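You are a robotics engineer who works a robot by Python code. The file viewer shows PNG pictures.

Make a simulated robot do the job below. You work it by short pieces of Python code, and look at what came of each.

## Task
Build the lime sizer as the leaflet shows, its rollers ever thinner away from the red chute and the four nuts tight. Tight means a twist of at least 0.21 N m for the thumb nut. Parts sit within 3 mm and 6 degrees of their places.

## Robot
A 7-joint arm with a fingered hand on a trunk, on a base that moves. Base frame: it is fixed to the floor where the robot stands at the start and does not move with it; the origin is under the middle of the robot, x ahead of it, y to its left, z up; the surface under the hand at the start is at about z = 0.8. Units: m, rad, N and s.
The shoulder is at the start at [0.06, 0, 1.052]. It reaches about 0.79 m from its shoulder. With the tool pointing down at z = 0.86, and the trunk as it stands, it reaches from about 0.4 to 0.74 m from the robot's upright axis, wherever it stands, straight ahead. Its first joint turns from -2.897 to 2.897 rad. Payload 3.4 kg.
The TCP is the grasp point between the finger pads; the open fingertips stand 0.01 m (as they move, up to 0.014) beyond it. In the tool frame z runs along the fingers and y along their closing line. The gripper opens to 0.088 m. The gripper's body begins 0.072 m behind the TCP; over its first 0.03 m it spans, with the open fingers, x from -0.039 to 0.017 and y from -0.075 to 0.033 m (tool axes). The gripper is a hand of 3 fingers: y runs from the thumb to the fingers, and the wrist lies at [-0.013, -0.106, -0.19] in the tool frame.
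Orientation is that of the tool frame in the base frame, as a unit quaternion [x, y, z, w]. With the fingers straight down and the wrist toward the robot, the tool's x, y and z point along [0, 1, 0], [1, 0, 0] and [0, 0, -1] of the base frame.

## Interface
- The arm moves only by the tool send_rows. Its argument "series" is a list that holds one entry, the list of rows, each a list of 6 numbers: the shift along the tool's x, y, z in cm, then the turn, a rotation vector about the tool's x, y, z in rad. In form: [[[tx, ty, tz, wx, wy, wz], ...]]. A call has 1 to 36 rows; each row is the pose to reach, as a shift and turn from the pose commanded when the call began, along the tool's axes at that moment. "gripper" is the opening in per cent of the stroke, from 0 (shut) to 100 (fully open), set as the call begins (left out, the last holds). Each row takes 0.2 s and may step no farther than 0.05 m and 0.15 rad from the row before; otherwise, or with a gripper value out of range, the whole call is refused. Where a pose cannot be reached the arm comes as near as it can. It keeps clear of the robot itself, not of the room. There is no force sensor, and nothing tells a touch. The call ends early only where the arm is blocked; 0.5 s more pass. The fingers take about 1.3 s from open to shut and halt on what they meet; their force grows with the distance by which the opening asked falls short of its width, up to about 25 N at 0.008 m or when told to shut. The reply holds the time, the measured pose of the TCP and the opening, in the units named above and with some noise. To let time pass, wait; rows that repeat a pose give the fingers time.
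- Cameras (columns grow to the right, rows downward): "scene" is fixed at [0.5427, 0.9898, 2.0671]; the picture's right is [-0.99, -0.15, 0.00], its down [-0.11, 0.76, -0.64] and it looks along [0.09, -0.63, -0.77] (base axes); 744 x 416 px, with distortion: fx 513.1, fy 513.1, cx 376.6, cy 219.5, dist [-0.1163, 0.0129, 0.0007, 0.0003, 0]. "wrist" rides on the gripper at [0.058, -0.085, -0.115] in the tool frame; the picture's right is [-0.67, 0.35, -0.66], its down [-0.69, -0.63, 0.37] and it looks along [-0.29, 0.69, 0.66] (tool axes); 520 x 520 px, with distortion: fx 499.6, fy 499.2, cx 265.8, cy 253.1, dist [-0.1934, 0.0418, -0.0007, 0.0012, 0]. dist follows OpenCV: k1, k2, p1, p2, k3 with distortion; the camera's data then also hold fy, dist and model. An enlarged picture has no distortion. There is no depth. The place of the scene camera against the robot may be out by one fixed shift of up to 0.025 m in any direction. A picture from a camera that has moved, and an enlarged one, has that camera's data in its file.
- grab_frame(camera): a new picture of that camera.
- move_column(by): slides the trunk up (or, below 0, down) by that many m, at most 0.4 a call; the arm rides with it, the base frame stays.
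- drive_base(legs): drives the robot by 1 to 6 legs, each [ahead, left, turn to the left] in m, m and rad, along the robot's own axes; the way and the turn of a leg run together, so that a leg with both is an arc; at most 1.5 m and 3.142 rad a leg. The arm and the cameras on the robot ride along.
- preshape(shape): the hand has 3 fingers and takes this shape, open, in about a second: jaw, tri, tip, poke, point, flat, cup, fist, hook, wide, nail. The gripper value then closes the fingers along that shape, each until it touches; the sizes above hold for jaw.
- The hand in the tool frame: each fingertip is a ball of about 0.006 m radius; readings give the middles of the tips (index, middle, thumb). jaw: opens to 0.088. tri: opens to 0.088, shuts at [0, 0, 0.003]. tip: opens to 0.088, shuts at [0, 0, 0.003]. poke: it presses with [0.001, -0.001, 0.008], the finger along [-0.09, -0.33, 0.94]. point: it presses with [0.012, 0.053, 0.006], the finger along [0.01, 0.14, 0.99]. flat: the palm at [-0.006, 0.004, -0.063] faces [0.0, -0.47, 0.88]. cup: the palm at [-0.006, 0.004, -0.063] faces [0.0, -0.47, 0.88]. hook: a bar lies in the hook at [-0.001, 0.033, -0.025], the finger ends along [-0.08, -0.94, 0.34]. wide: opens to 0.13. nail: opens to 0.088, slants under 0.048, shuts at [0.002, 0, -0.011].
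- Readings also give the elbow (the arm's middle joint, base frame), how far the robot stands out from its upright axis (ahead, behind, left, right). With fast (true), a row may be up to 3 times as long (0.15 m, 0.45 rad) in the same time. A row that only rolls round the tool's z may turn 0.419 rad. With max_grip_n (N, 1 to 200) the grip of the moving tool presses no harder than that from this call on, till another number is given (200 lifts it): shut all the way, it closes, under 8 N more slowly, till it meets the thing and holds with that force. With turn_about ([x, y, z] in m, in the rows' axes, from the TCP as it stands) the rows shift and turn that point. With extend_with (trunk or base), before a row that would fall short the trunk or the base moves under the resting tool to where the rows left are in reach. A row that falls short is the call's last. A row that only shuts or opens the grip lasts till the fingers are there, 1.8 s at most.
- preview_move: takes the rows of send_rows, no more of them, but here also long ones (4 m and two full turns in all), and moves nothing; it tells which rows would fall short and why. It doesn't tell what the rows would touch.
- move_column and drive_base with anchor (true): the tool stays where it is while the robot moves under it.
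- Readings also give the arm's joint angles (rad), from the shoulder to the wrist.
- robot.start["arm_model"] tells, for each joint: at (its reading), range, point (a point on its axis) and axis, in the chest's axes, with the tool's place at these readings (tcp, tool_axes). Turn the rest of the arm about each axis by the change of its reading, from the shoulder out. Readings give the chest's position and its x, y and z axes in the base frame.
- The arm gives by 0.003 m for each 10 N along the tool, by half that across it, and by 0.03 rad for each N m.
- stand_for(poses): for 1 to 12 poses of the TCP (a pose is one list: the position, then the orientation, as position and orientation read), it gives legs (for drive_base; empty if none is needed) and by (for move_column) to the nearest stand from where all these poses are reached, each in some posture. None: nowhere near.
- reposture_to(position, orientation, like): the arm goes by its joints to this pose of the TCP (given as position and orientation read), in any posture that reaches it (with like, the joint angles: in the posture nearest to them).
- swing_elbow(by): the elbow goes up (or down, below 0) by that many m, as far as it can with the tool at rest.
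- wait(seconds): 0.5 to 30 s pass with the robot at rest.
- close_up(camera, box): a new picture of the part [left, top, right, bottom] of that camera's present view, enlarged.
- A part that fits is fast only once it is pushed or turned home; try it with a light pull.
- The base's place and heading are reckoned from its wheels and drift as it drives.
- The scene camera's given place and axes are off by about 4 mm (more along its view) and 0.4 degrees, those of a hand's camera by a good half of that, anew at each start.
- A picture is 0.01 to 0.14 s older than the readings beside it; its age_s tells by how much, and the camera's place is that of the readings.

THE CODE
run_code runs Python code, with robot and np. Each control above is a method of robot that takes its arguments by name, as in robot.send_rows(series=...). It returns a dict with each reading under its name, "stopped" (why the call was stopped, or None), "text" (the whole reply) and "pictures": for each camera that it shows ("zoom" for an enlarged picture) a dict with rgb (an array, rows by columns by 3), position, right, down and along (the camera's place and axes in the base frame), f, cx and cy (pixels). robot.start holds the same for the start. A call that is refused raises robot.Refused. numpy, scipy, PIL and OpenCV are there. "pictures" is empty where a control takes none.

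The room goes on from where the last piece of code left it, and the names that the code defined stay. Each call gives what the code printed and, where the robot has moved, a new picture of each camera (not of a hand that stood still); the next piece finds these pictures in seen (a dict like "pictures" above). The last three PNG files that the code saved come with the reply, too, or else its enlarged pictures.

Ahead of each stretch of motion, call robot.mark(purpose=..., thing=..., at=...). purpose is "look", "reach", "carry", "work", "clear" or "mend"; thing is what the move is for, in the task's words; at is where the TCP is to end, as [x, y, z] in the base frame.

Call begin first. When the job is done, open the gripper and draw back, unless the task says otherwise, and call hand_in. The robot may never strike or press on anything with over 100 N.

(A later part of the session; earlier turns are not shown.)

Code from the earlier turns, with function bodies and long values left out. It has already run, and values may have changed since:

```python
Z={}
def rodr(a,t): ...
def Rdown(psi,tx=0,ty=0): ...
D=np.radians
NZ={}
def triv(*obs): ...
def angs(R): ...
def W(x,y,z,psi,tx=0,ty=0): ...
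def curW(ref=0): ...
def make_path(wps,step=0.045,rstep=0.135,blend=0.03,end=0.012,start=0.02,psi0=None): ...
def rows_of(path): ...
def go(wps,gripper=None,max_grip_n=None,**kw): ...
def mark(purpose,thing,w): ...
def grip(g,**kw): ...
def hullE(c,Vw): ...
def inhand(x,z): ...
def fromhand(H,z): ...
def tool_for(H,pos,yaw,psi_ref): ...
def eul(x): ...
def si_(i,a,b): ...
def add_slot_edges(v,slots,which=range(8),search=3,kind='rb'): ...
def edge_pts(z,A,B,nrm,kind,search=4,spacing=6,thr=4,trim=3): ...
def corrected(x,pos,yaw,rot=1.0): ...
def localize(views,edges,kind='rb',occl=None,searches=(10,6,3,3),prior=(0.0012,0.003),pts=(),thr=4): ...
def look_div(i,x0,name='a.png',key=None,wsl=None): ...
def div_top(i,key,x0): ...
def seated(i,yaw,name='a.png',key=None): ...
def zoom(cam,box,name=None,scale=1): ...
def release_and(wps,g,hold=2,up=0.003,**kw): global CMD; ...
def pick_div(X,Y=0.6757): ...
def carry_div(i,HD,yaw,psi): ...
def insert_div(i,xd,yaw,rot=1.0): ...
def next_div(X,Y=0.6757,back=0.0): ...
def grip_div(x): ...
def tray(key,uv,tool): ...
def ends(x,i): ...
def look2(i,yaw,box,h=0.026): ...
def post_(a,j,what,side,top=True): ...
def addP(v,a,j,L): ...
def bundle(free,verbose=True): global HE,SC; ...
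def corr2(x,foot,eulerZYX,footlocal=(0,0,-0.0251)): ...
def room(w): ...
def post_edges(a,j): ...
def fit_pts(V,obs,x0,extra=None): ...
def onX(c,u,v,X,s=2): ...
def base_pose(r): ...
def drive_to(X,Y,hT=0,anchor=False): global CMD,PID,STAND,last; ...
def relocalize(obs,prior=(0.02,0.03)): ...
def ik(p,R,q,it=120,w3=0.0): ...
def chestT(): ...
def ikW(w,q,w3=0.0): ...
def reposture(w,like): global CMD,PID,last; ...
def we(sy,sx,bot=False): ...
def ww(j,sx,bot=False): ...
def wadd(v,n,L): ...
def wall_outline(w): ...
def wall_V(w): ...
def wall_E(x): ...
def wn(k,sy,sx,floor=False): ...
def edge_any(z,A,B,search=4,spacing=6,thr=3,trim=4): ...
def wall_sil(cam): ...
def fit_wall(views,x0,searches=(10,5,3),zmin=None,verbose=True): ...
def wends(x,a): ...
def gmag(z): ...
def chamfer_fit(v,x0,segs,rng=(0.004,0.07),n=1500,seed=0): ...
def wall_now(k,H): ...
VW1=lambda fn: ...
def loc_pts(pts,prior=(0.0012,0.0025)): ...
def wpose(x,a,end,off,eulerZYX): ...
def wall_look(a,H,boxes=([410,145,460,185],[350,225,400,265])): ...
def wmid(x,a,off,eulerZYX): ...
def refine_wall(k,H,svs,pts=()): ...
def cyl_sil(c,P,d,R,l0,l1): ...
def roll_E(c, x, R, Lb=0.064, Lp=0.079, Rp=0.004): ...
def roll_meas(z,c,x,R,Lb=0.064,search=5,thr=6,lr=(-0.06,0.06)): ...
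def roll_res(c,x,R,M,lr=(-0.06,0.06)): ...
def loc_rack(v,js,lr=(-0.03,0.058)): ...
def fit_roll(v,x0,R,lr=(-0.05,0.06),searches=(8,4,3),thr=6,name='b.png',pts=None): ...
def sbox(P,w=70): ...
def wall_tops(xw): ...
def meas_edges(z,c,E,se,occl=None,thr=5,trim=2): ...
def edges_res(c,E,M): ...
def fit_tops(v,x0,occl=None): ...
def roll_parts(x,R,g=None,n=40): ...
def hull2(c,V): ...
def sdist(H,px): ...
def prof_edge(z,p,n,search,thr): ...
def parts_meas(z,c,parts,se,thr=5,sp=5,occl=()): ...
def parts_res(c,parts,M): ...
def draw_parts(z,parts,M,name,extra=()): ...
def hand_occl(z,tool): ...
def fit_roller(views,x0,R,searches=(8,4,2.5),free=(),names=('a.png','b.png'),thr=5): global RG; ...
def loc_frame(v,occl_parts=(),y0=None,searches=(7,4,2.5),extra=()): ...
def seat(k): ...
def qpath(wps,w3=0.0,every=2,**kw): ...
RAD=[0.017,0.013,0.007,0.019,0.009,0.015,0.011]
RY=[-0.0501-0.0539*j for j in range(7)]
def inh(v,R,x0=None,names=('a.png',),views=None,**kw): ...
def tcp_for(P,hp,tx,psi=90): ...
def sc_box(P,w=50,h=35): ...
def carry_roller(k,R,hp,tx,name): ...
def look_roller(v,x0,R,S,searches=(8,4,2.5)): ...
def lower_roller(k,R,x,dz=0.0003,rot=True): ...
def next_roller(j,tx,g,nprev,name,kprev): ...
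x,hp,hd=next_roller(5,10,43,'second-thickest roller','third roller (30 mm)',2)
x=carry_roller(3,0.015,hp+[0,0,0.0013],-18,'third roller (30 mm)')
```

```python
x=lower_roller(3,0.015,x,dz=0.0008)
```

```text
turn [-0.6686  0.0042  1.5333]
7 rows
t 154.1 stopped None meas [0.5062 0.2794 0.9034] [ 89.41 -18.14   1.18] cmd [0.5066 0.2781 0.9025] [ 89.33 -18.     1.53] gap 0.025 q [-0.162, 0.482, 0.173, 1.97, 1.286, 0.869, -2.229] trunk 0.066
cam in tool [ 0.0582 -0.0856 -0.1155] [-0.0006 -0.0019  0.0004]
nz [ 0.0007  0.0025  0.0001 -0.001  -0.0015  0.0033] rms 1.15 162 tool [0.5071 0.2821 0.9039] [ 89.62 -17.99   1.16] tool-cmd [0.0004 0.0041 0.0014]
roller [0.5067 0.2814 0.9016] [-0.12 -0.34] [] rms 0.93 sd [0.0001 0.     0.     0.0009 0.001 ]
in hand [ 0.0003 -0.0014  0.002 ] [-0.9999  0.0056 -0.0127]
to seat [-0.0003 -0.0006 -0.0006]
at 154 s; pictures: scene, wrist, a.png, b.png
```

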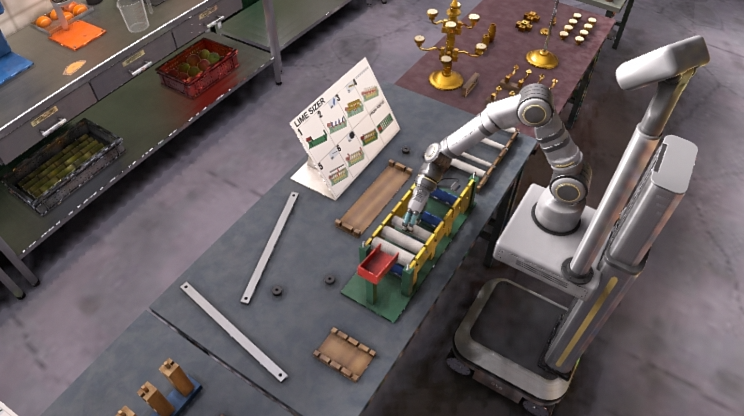

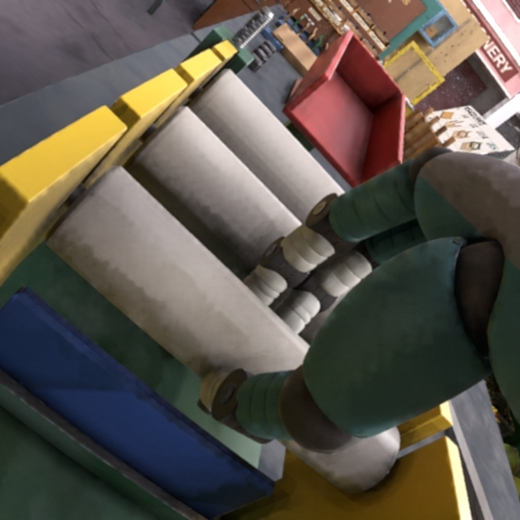

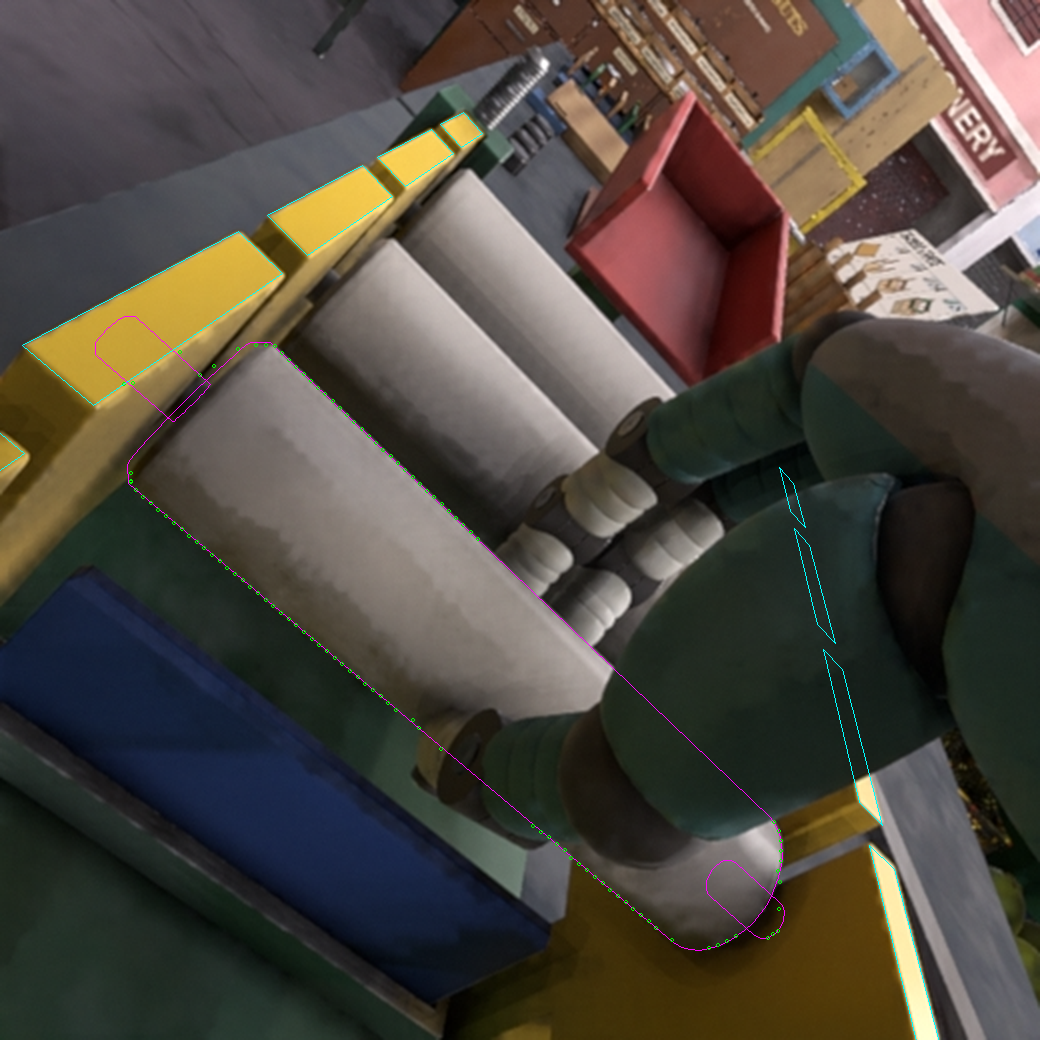

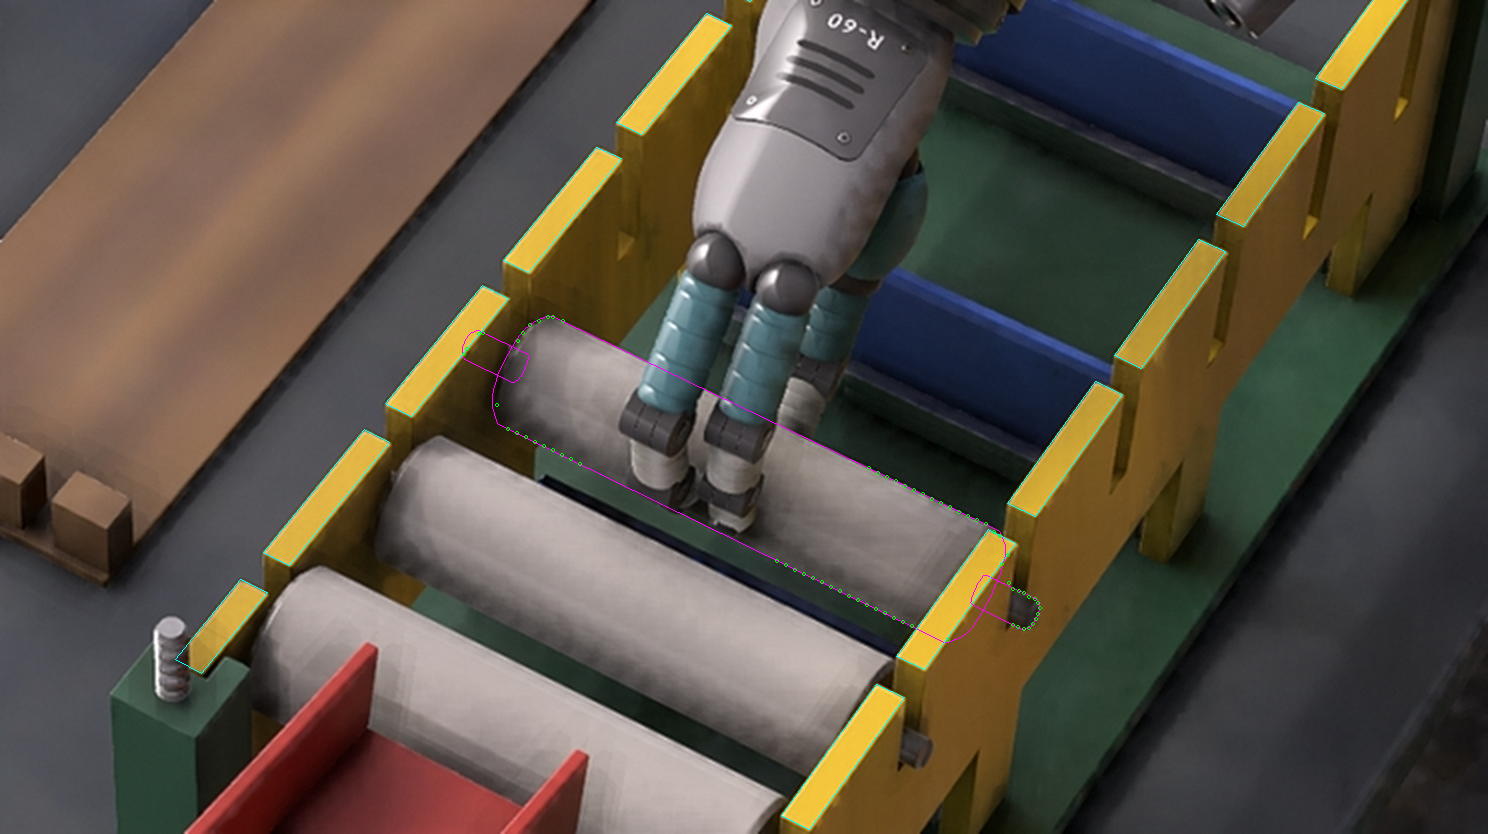

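```python
x,hp,hd=next_roller(1,0,40,'third roller (30 mm)','fourth roller (26 mm)',3)
```

```text
t 155.3 stopped None meas [0.5063 0.2795 0.9037] [ 89.52 -18.01   1.24] cmd [0.5066 0.2781 0.9025] [ 89.33 -18.     1.53] gap 0.0341 q [-0.164, 0.482, 0.173, 1.97, 1.286, 0.869, -2.227] trunk 0.066
16 rows
t 158.9 stopped None meas [ 0.5046 -0.1085  0.8323] [90.21  0.    0.  ] cmd [ 0.5051 -0.1083  0.8315] [90.  0. -0.] gap 0.0344 q [0.365, 0.67, -0.223, 1.784, 0.724, 1.213, -2.583] trunk 0.066
t 160.1 stopped None meas [ 0.5047 -0.108   0.8326] [90.21  0.    0.  ] cmd [ 0.5051 -0.1083  0.8315] [90.  0.  0.] gap 0.0205 q [0.365, 0.668, -0.223, 1.785, 0.726, 1.213, -2.581] trunk 0.066
cam in tool [ 0.0597 -0.085  -0.1138] [ 0.0012  0.0027 -0.0024]
roller [ 0.5049 -0.1075  0.8304] [ 0.52 -0.73] [] rms 0.42 sd [0.0001 0.0001 0.0002 0.0027 0.0034]
in hand [-0.0012 -0.0011  0.0014] [-0.9999  0.0041  0.0157]
at 160 s; pictures: scene, wrist, a.png
```

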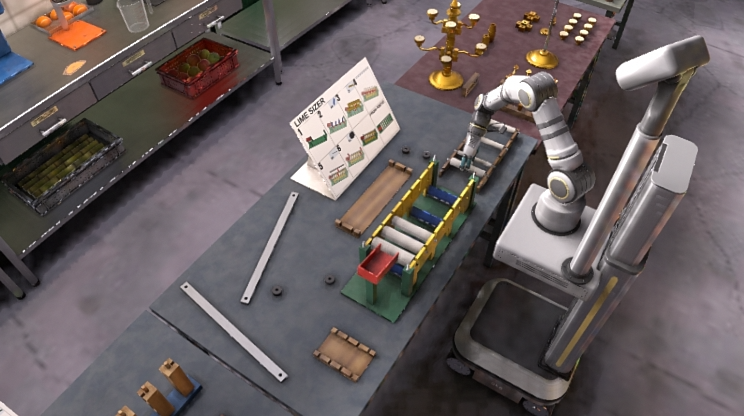

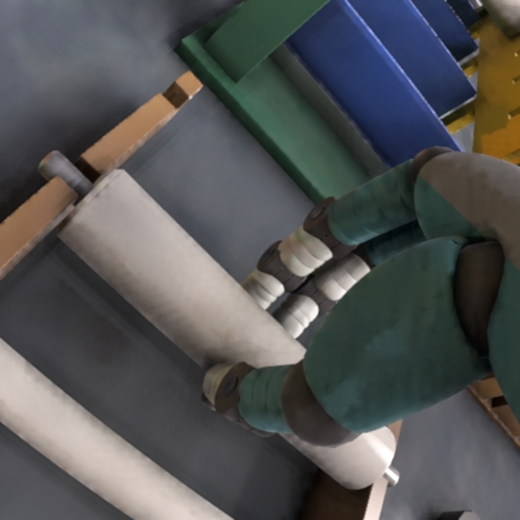

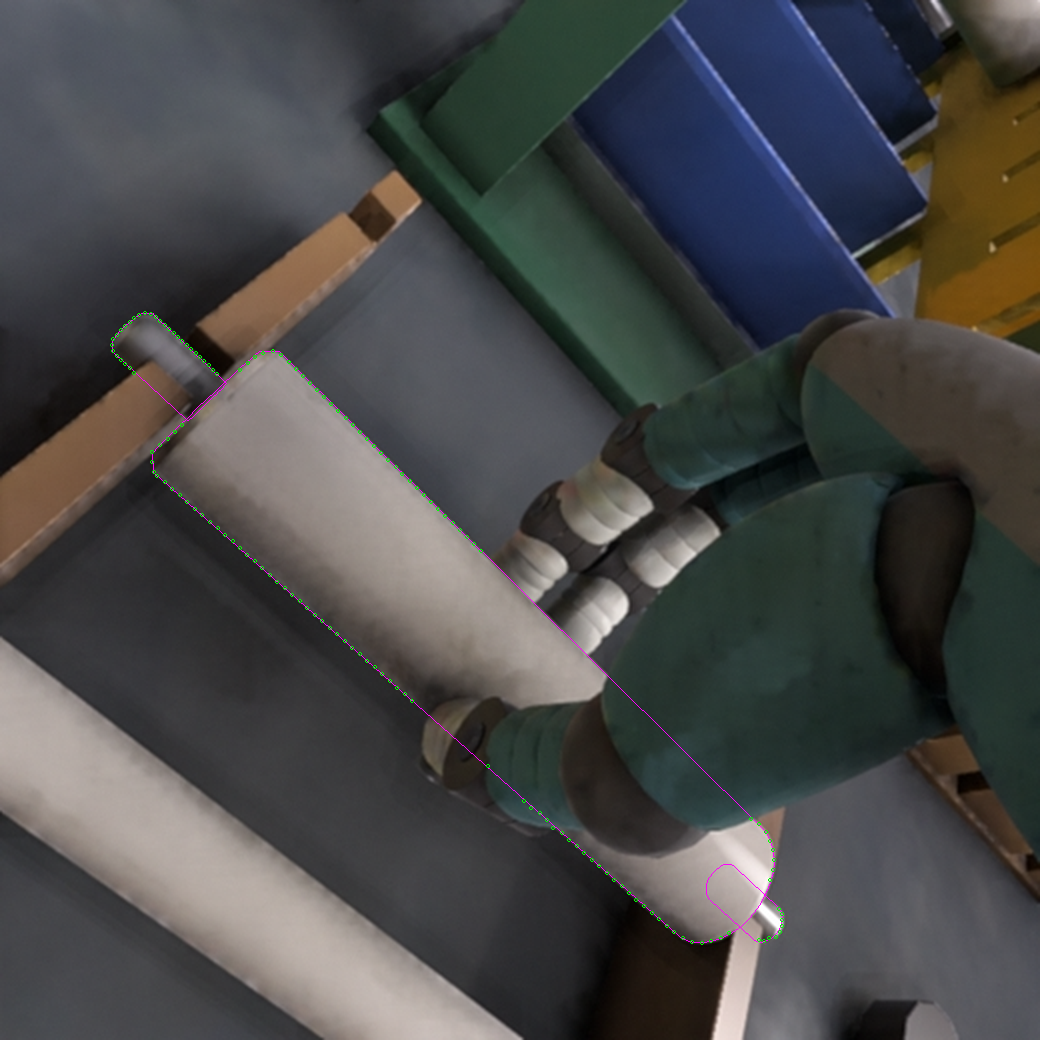

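```python
x=carry_roller(4,0.013,hp+[0,0,0.001],-12,'fourth roller (26 mm)')
```

```text
15 rows
t 163.7 stopped None meas [0.5055 0.2224 0.9531] [ 90.17 -11.78  -0.11] cmd [0.5056 0.2234 0.952 ] [ 90. -12.   0.] gap 0.0192 q [-0.099, 0.276, 0.133, 2.005, 1.047, 0.96, -2.03] trunk 0.066
cam in tool [ 0.0595 -0.0844 -0.115 ] [ 0.002   0.0009 -0.0032]
nz [ 0.0013  0.0026 -0.0006 -0.001  -0.0004  0.0017] rms 1.14 108 tool [0.5057 0.227  0.9531] [ 90.44 -11.79  -0.29] tool-cmd [0.     0.0036 0.0011]
roller [0.5067 0.2256 0.9503] [0.26 0.19] [] rms 0.74 sd [0.0001 0.     0.     0.0007 0.0007]
in hand [-0.001  -0.0019  0.0024] [-1.     -0.0029  0.001 ]
to seat [-0.0003  0.0013 -0.0541]
at 164 s; pictures: scene, wrist, a.png, b.png
```

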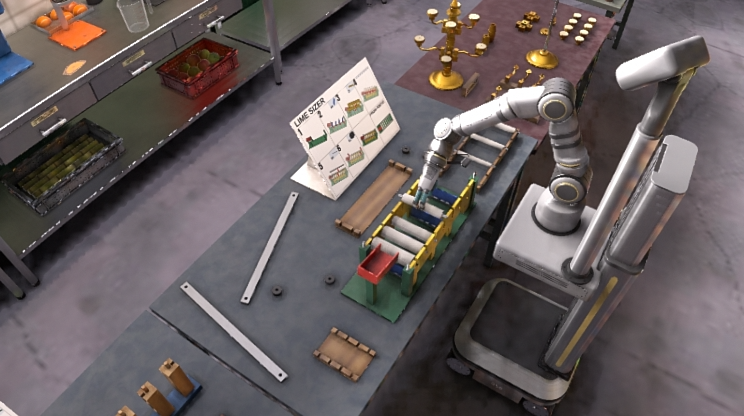

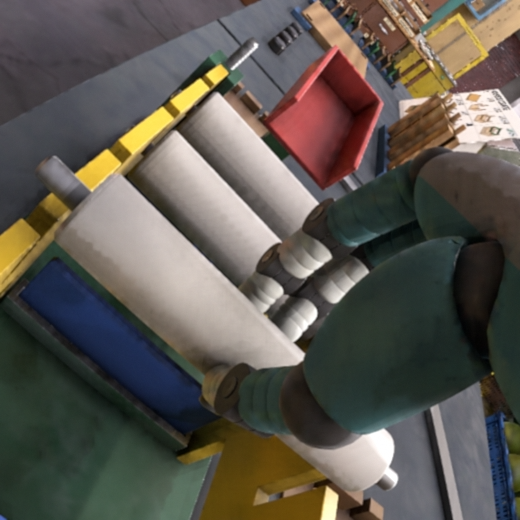

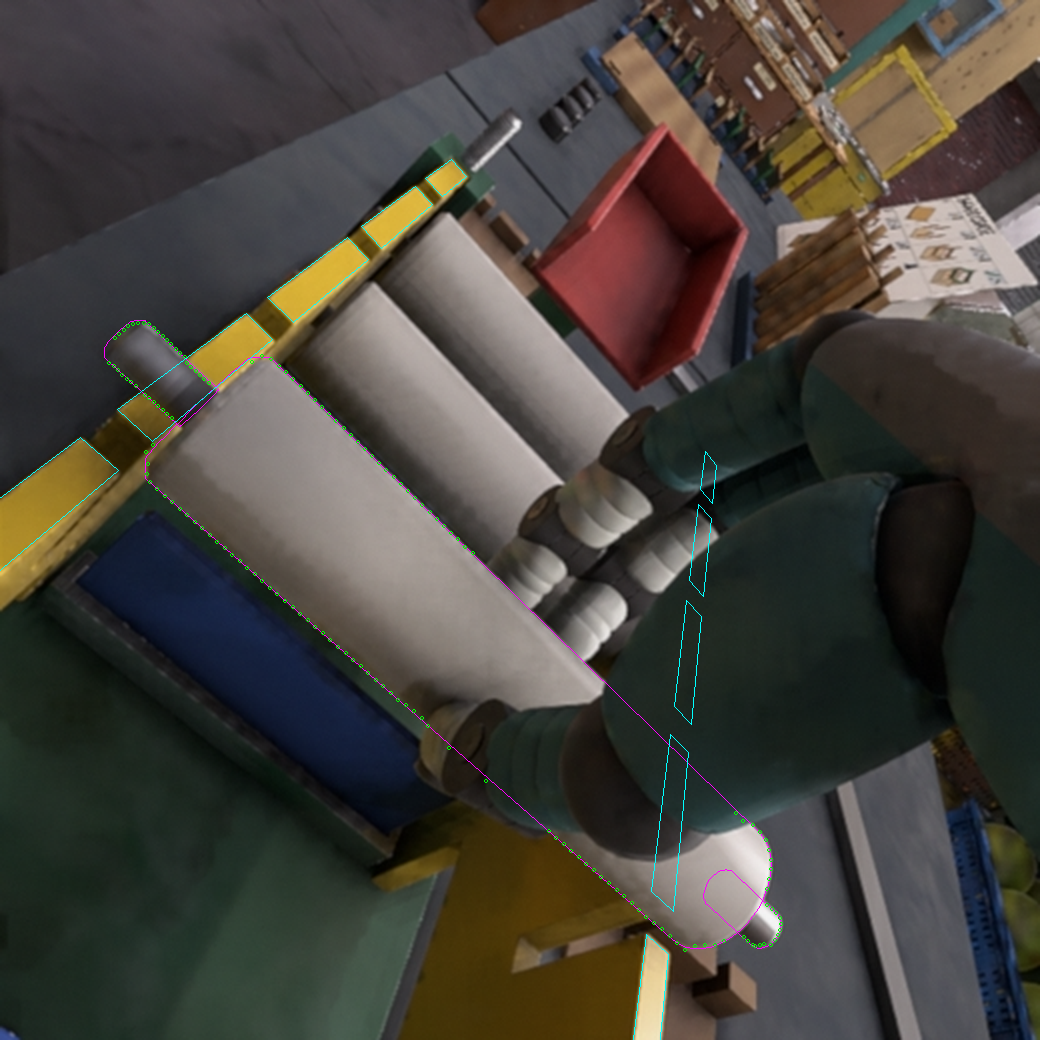

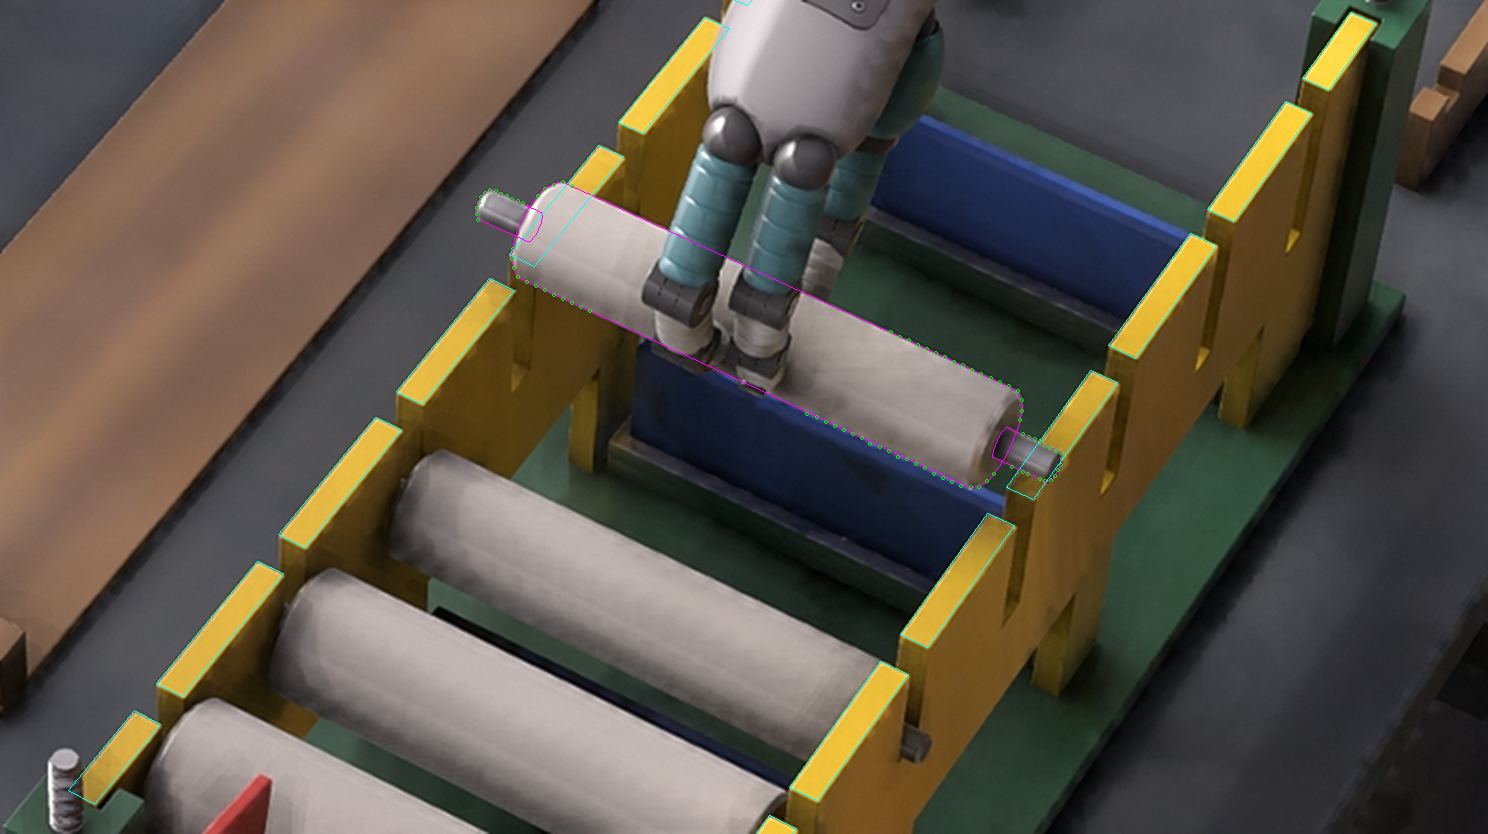

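```python
x[1]+=0.0005
x=lower_roller(4,0.013,x,dz=0.0003)
```

```text
7 rows
t 165.3 stopped None meas [0.5043 0.2237 0.8985] [ 90.17 -11.78  -0.11] cmd [0.5053 0.2242 0.8982] [ 90. -12.   0.] gap 0.0185 q [-0.133, 0.407, 0.099, 2.032, 1.15, 0.888, -2.208] trunk 0.066
cam in tool [ 0.0577 -0.0846 -0.115 ] [ 0.003   0.0009 -0.0032]
nz [ 0.0004  0.0025 -0.0002 -0.0016 -0.0004  0.0006] rms 1.03 181 tool [0.5053 0.2281 0.899 ] [ 90.41 -11.79  -0.27] tool-cmd [0.     0.0039 0.0008]
roller [0.5059 0.2267 0.8965] [-0.04  0.  ] [] rms 0.68 sd [0.0001 0.     0.0001 0.001  0.0011]
in hand [-0.0006 -0.0019  0.0021] [-1.     -0.0082  0.0031]
to seat [ 0.0004  0.0002 -0.0002]
at 165 s; pictures: scene, wrist, a.png, b.png
```

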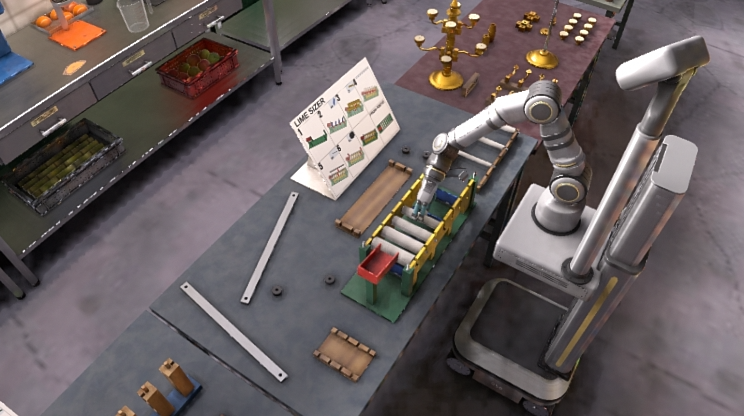

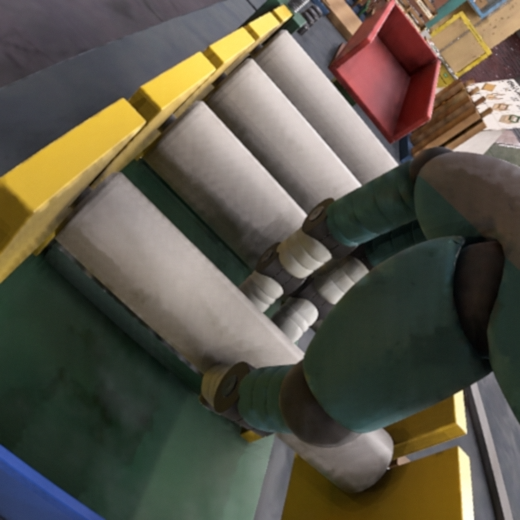

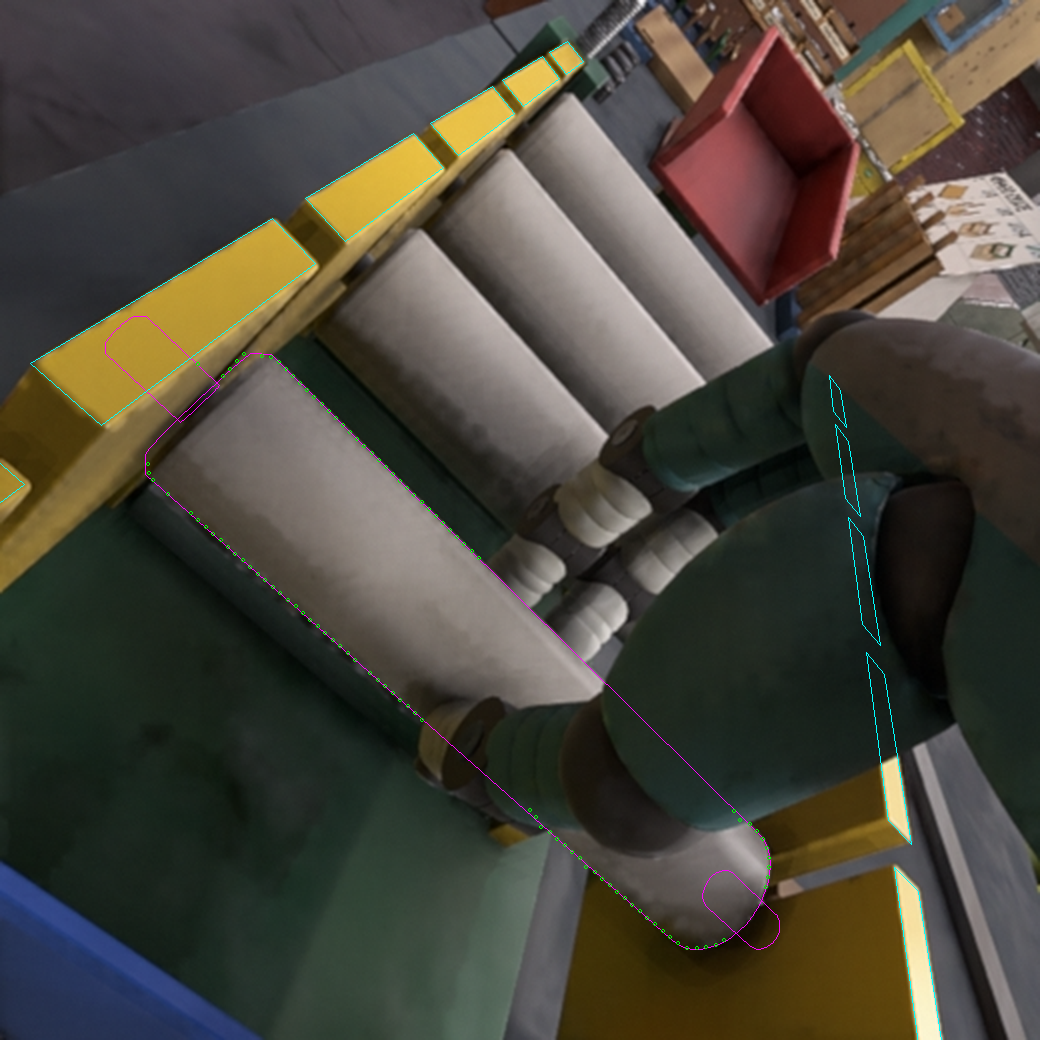

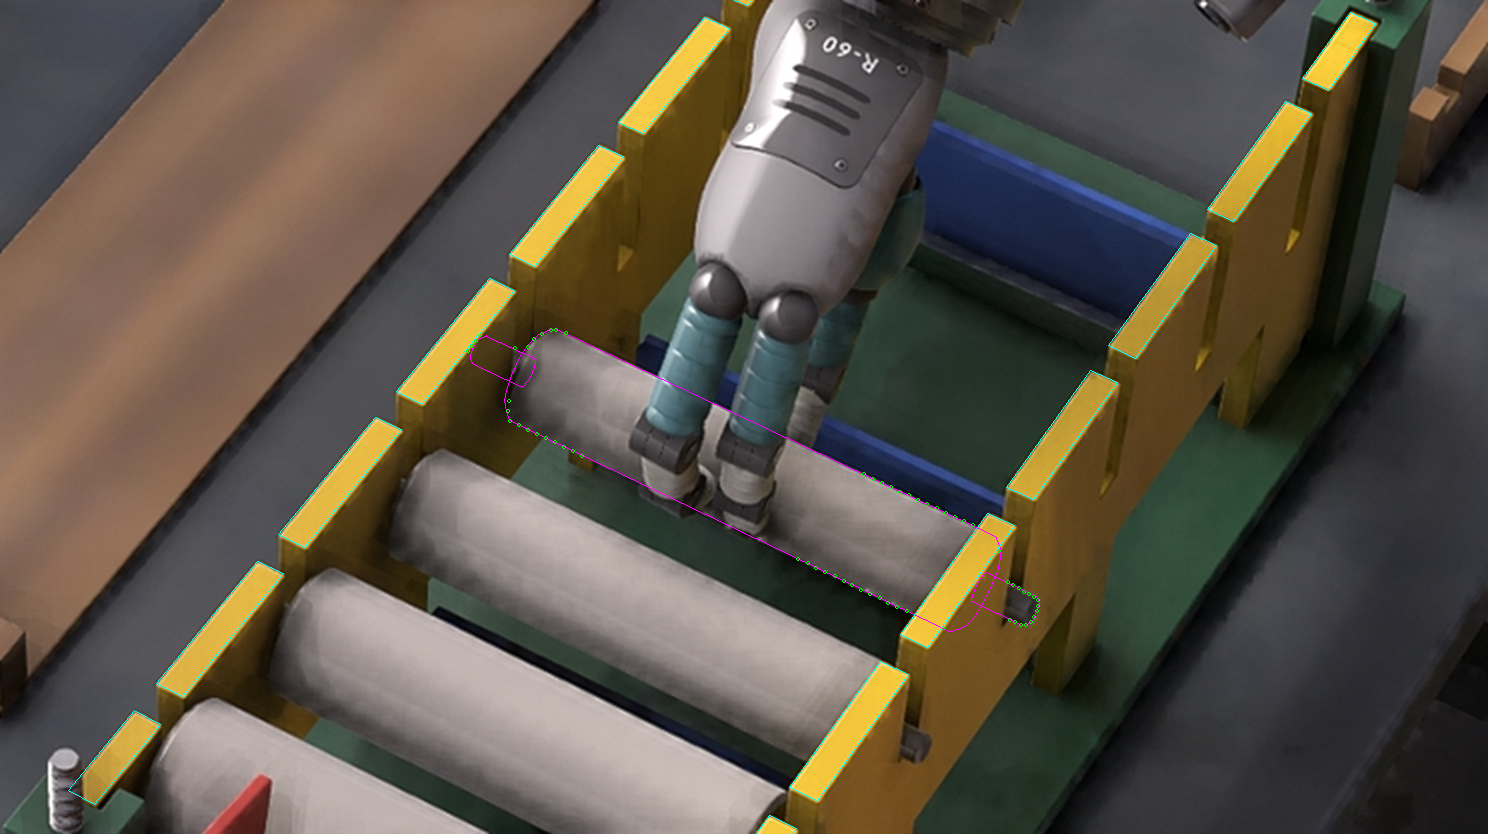

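```python
o=next_roller(6,25,37,'fourth roller (26 mm)','fifth roller (22 mm)',4)
if o is not None: x,hp,hd=o
```

```text
t 166.5 stopped None meas [0.5044 0.2238 0.8983] [ 90.17 -11.81  -0.22] cmd [0.5053 0.2242 0.8982] [ 90. -12.   0.] gap 0.0302 q [-0.133, 0.407, 0.099, 2.032, 1.15, 0.887, -2.208] trunk 0.066
20 rows
t 172.0 stopped None meas [ 0.5066 -0.3766  0.8306] [89.95 24.92 -0.22] cmd [ 0.5051 -0.3774  0.8314] [90. 25.  0.] gap 0.0305 q [0.663, 1.026, -0.332, 1.058, 0.442, 1.279, -2.602] trunk 0.066
t 173.4 stopped None meas [ 0.5062 -0.3763  0.8313] [89.95 24.92 -0.22] cmd [ 0.5051 -0.3774  0.8314] [90. 25.  0.] gap 0.0167 q [0.663, 1.025, -0.332, 1.059, 0.442, 1.281, -2.602] trunk 0.066
cam in tool [ 0.0587 -0.0844 -0.1151] [ 0.0031  0.0001 -0.0016]
roller [ 0.5052 -0.3755  0.8307] [ 0.09 -0.72] [] rms 0.86 sd [0.0001 0.0001 0.0003 0.0012 0.0046]
in hand [ 0.0005 -0.0011  0.0004] [-0.9999  0.0053  0.0141]
at 173 s; pictures: scene, wrist, a.png
```

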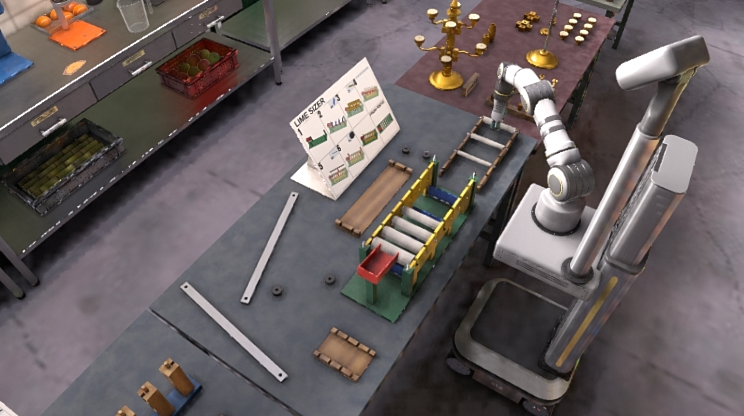

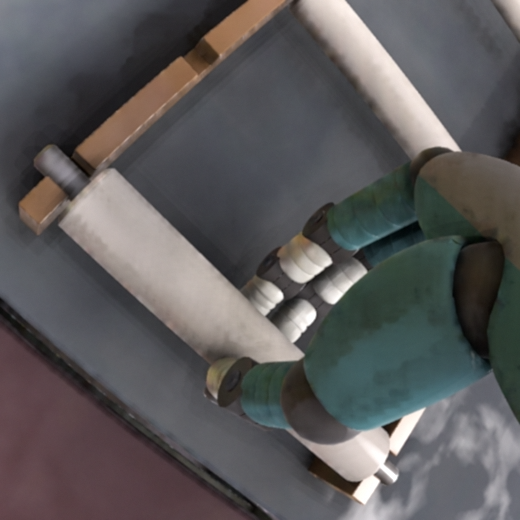

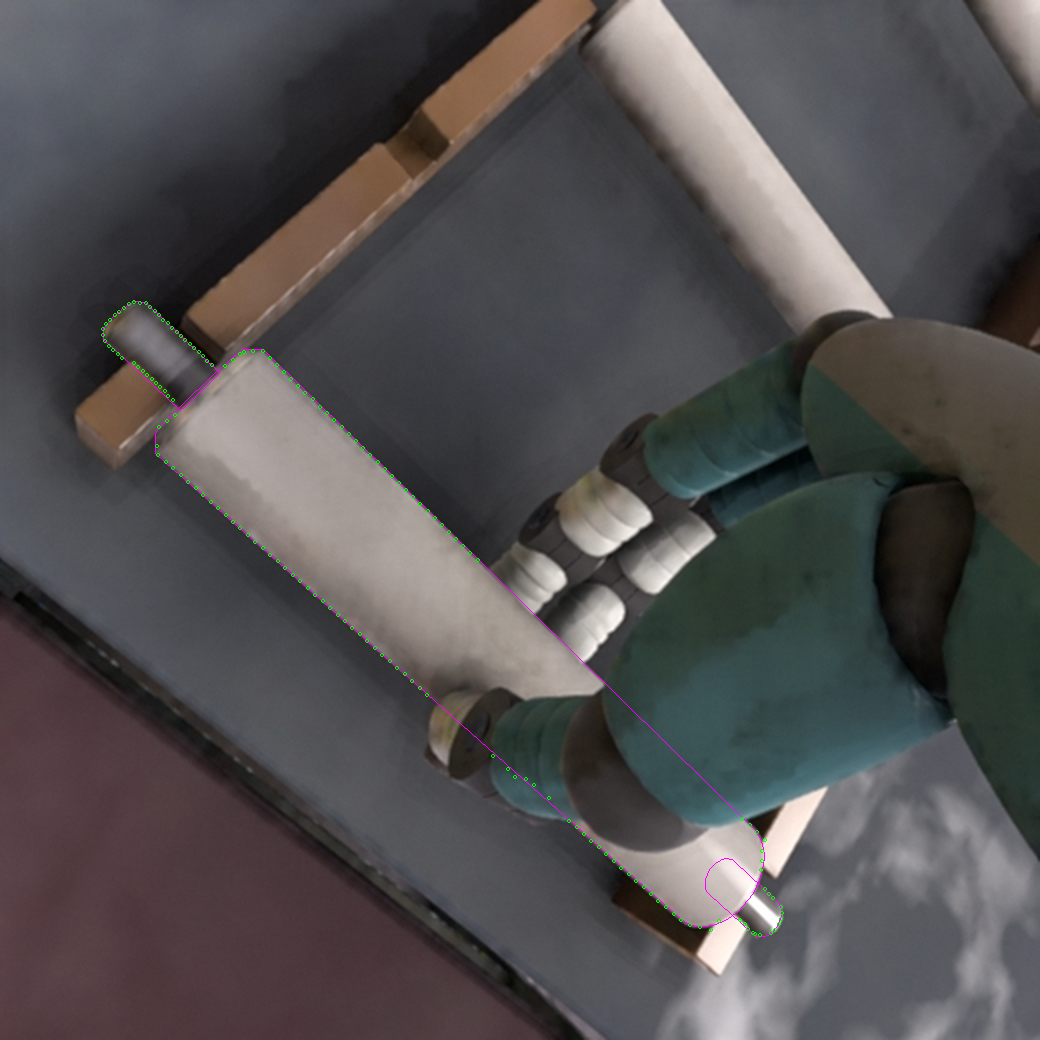

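```python
x=carry_roller(5,0.011,hp+[0,-0.0008,0.001],-5,'fifth roller (22 mm)')
```

```text
18 rows
t 178.2 stopped None meas [0.5075 0.17   0.9473] [89.83 -4.92  0.04] cmd [0.5074 0.1708 0.949 ] [90. -5. -0.] gap 0.0163 q [-0.063, 0.236, 0.075, 2.011, 0.885, 0.991, -1.972] trunk 0.066
cam in tool [ 0.058  -0.0829 -0.1159] [ 0.0001  0.0011 -0.0029]
nz [-0.0001  0.0027 -0.001   0.001  -0.0129  0.0006] rms 1.47 129 tool [0.5081 0.1761 0.9477] [89.97 -4.99 -0.85] tool-cmd [ 0.0008  0.0052 -0.0013]
roller [0.5088 0.1723 0.9471] [ 1.17 -0.57] [] rms 1.46 sd [0.0001 0.0001 0.0001 0.0009 0.001 ]
in hand [-0.0007 -0.0038  0.0002] [-0.9995  0.0193  0.0267]
to seat [-0.0025  0.0007 -0.0556]
at 178 s; pictures: scene, wrist, a.png, b.png
```

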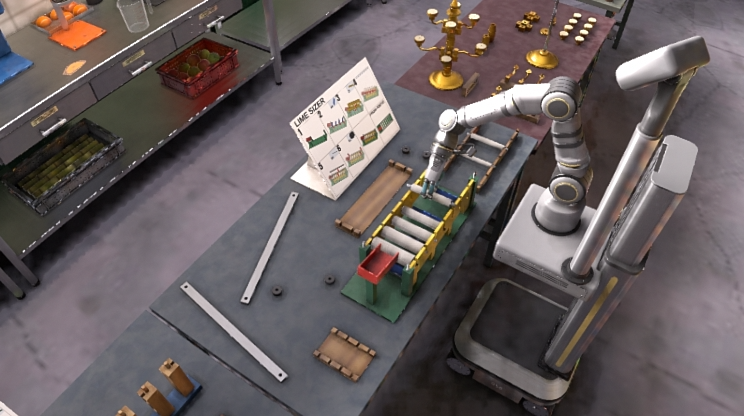

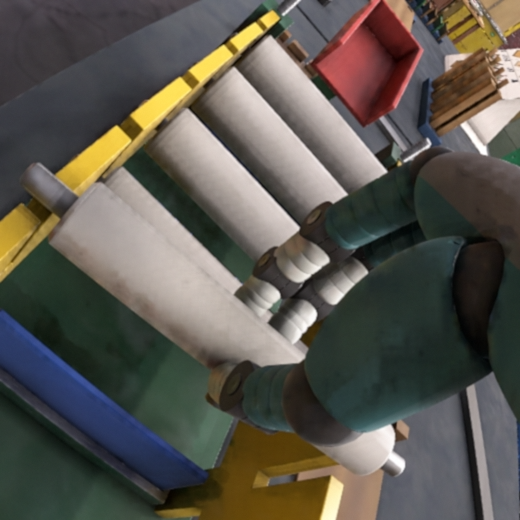

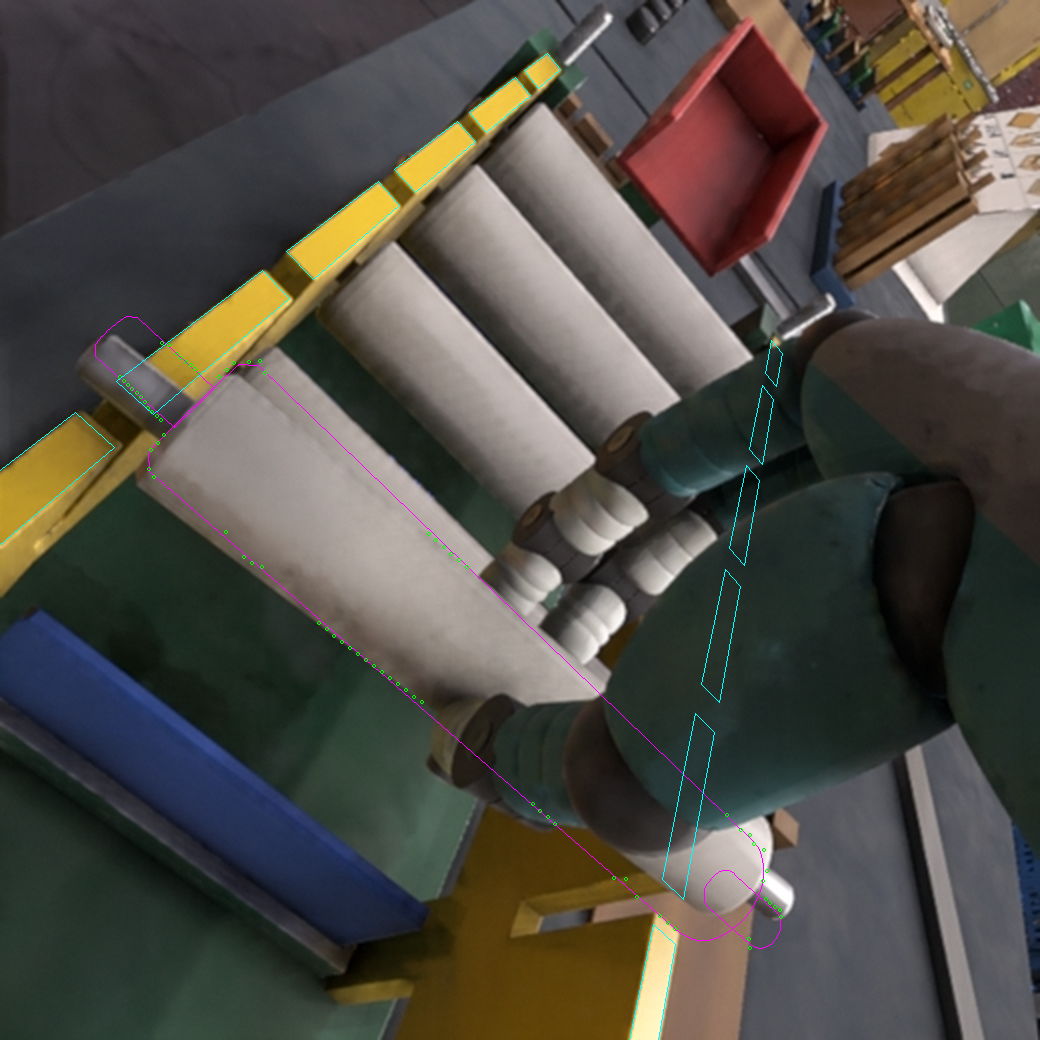

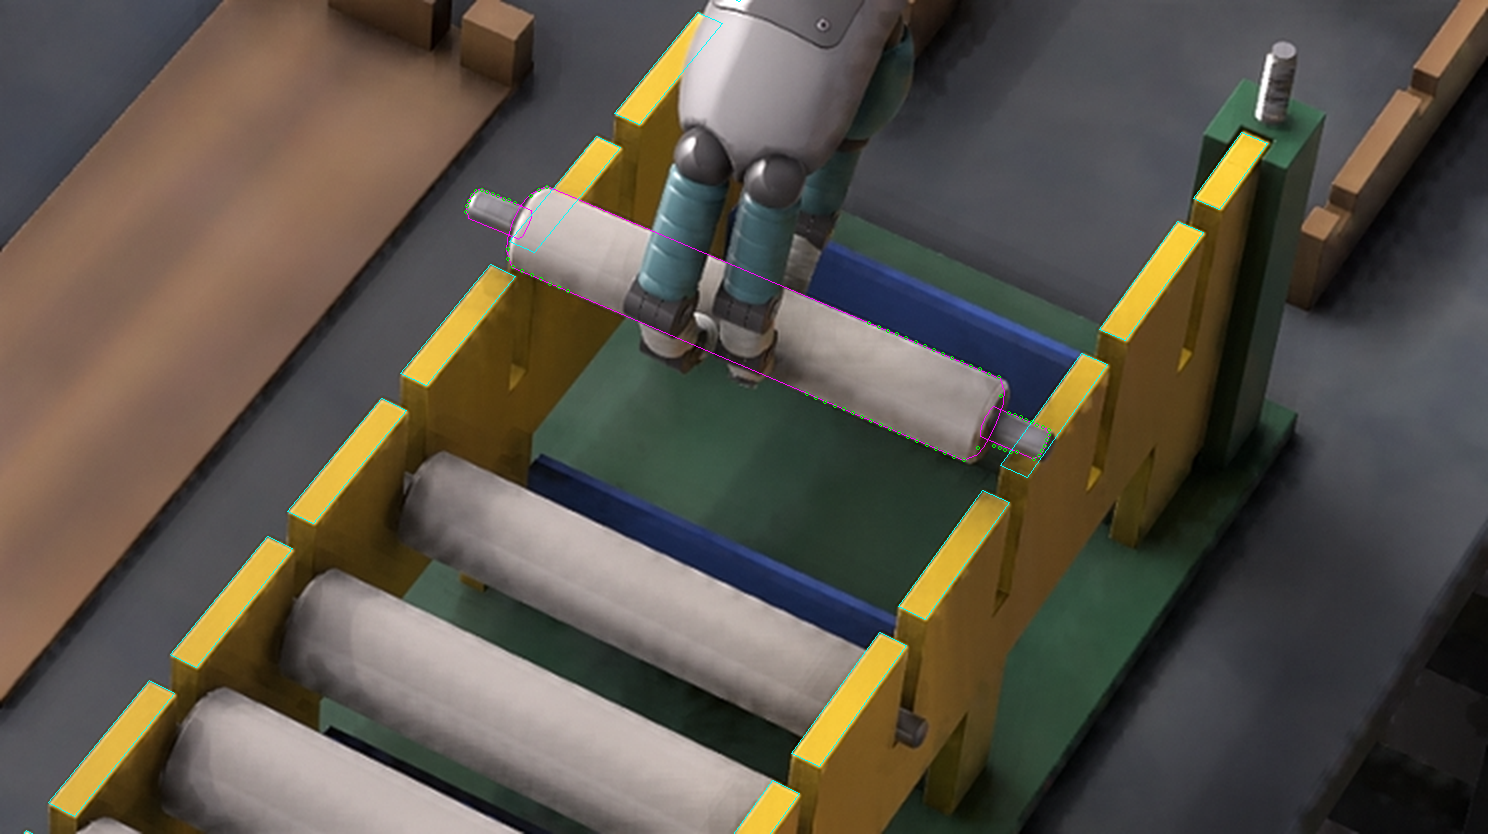

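```python
def init_roller(v,nw,fw,ns,fs):
    A=triv((v,nw),(v+'s',ns)); B=triv((v,fw),(v+'s',fs))
    A=A[0] if isinstance(A,tuple) else A; B=B[0] if isinstance(B,tuple) else B
    d=B-A; L=np.linalg.norm(d); d/=L; print(A,B,L); return np.r_[(A+B)/2,np.arctan2(d[1],d[0]),np.arcsin(d[2])]
NZ[Z['h5']['pid']]=np.array([0.0005,0.0028,0,0,0,0])
x0=init_roller('h5',(98,355),(782,902),(1043,445),(471,203)); print(x0)
loc_frame('h5',roll_parts(x0,0.013),y0=[0.0005,0.002,0,0,0,0],searches=(5,3,2.5))
x,hp,hd=inh('h5',0.011,x0,names=('a.png','b.png'),views=['h5','h5s'],searches=(6,4,2.5)); print('to seat',seat(5)-x[:3])
```

```text
[0.4298 0.1691 0.9461] [0.587  0.1781 0.951 ] 0.15750494060203832
[0.5084 0.1736 0.9485 0.057  0.0316]
nz [ 0.0004  0.0003 -0.0003 -0.0014  0.0011  0.0004] rms 1.11 146 tool [0.5086 0.1736 0.9484] [89.93 -4.84 -0.05] tool-cmd [ 0.0012  0.0028 -0.0006]
roller [0.5084 0.1727 0.9476] [2.48 0.98] [] rms 1.42 sd [0.0001 0.     0.0001 0.0008 0.0009]
in hand [ 0.0002 -0.001   0.0006] [-0.9989  0.0459 -0.0125]
to seat [-0.0021  0.0003 -0.0561]
at 178 s; pictures: a.png, b.png
```

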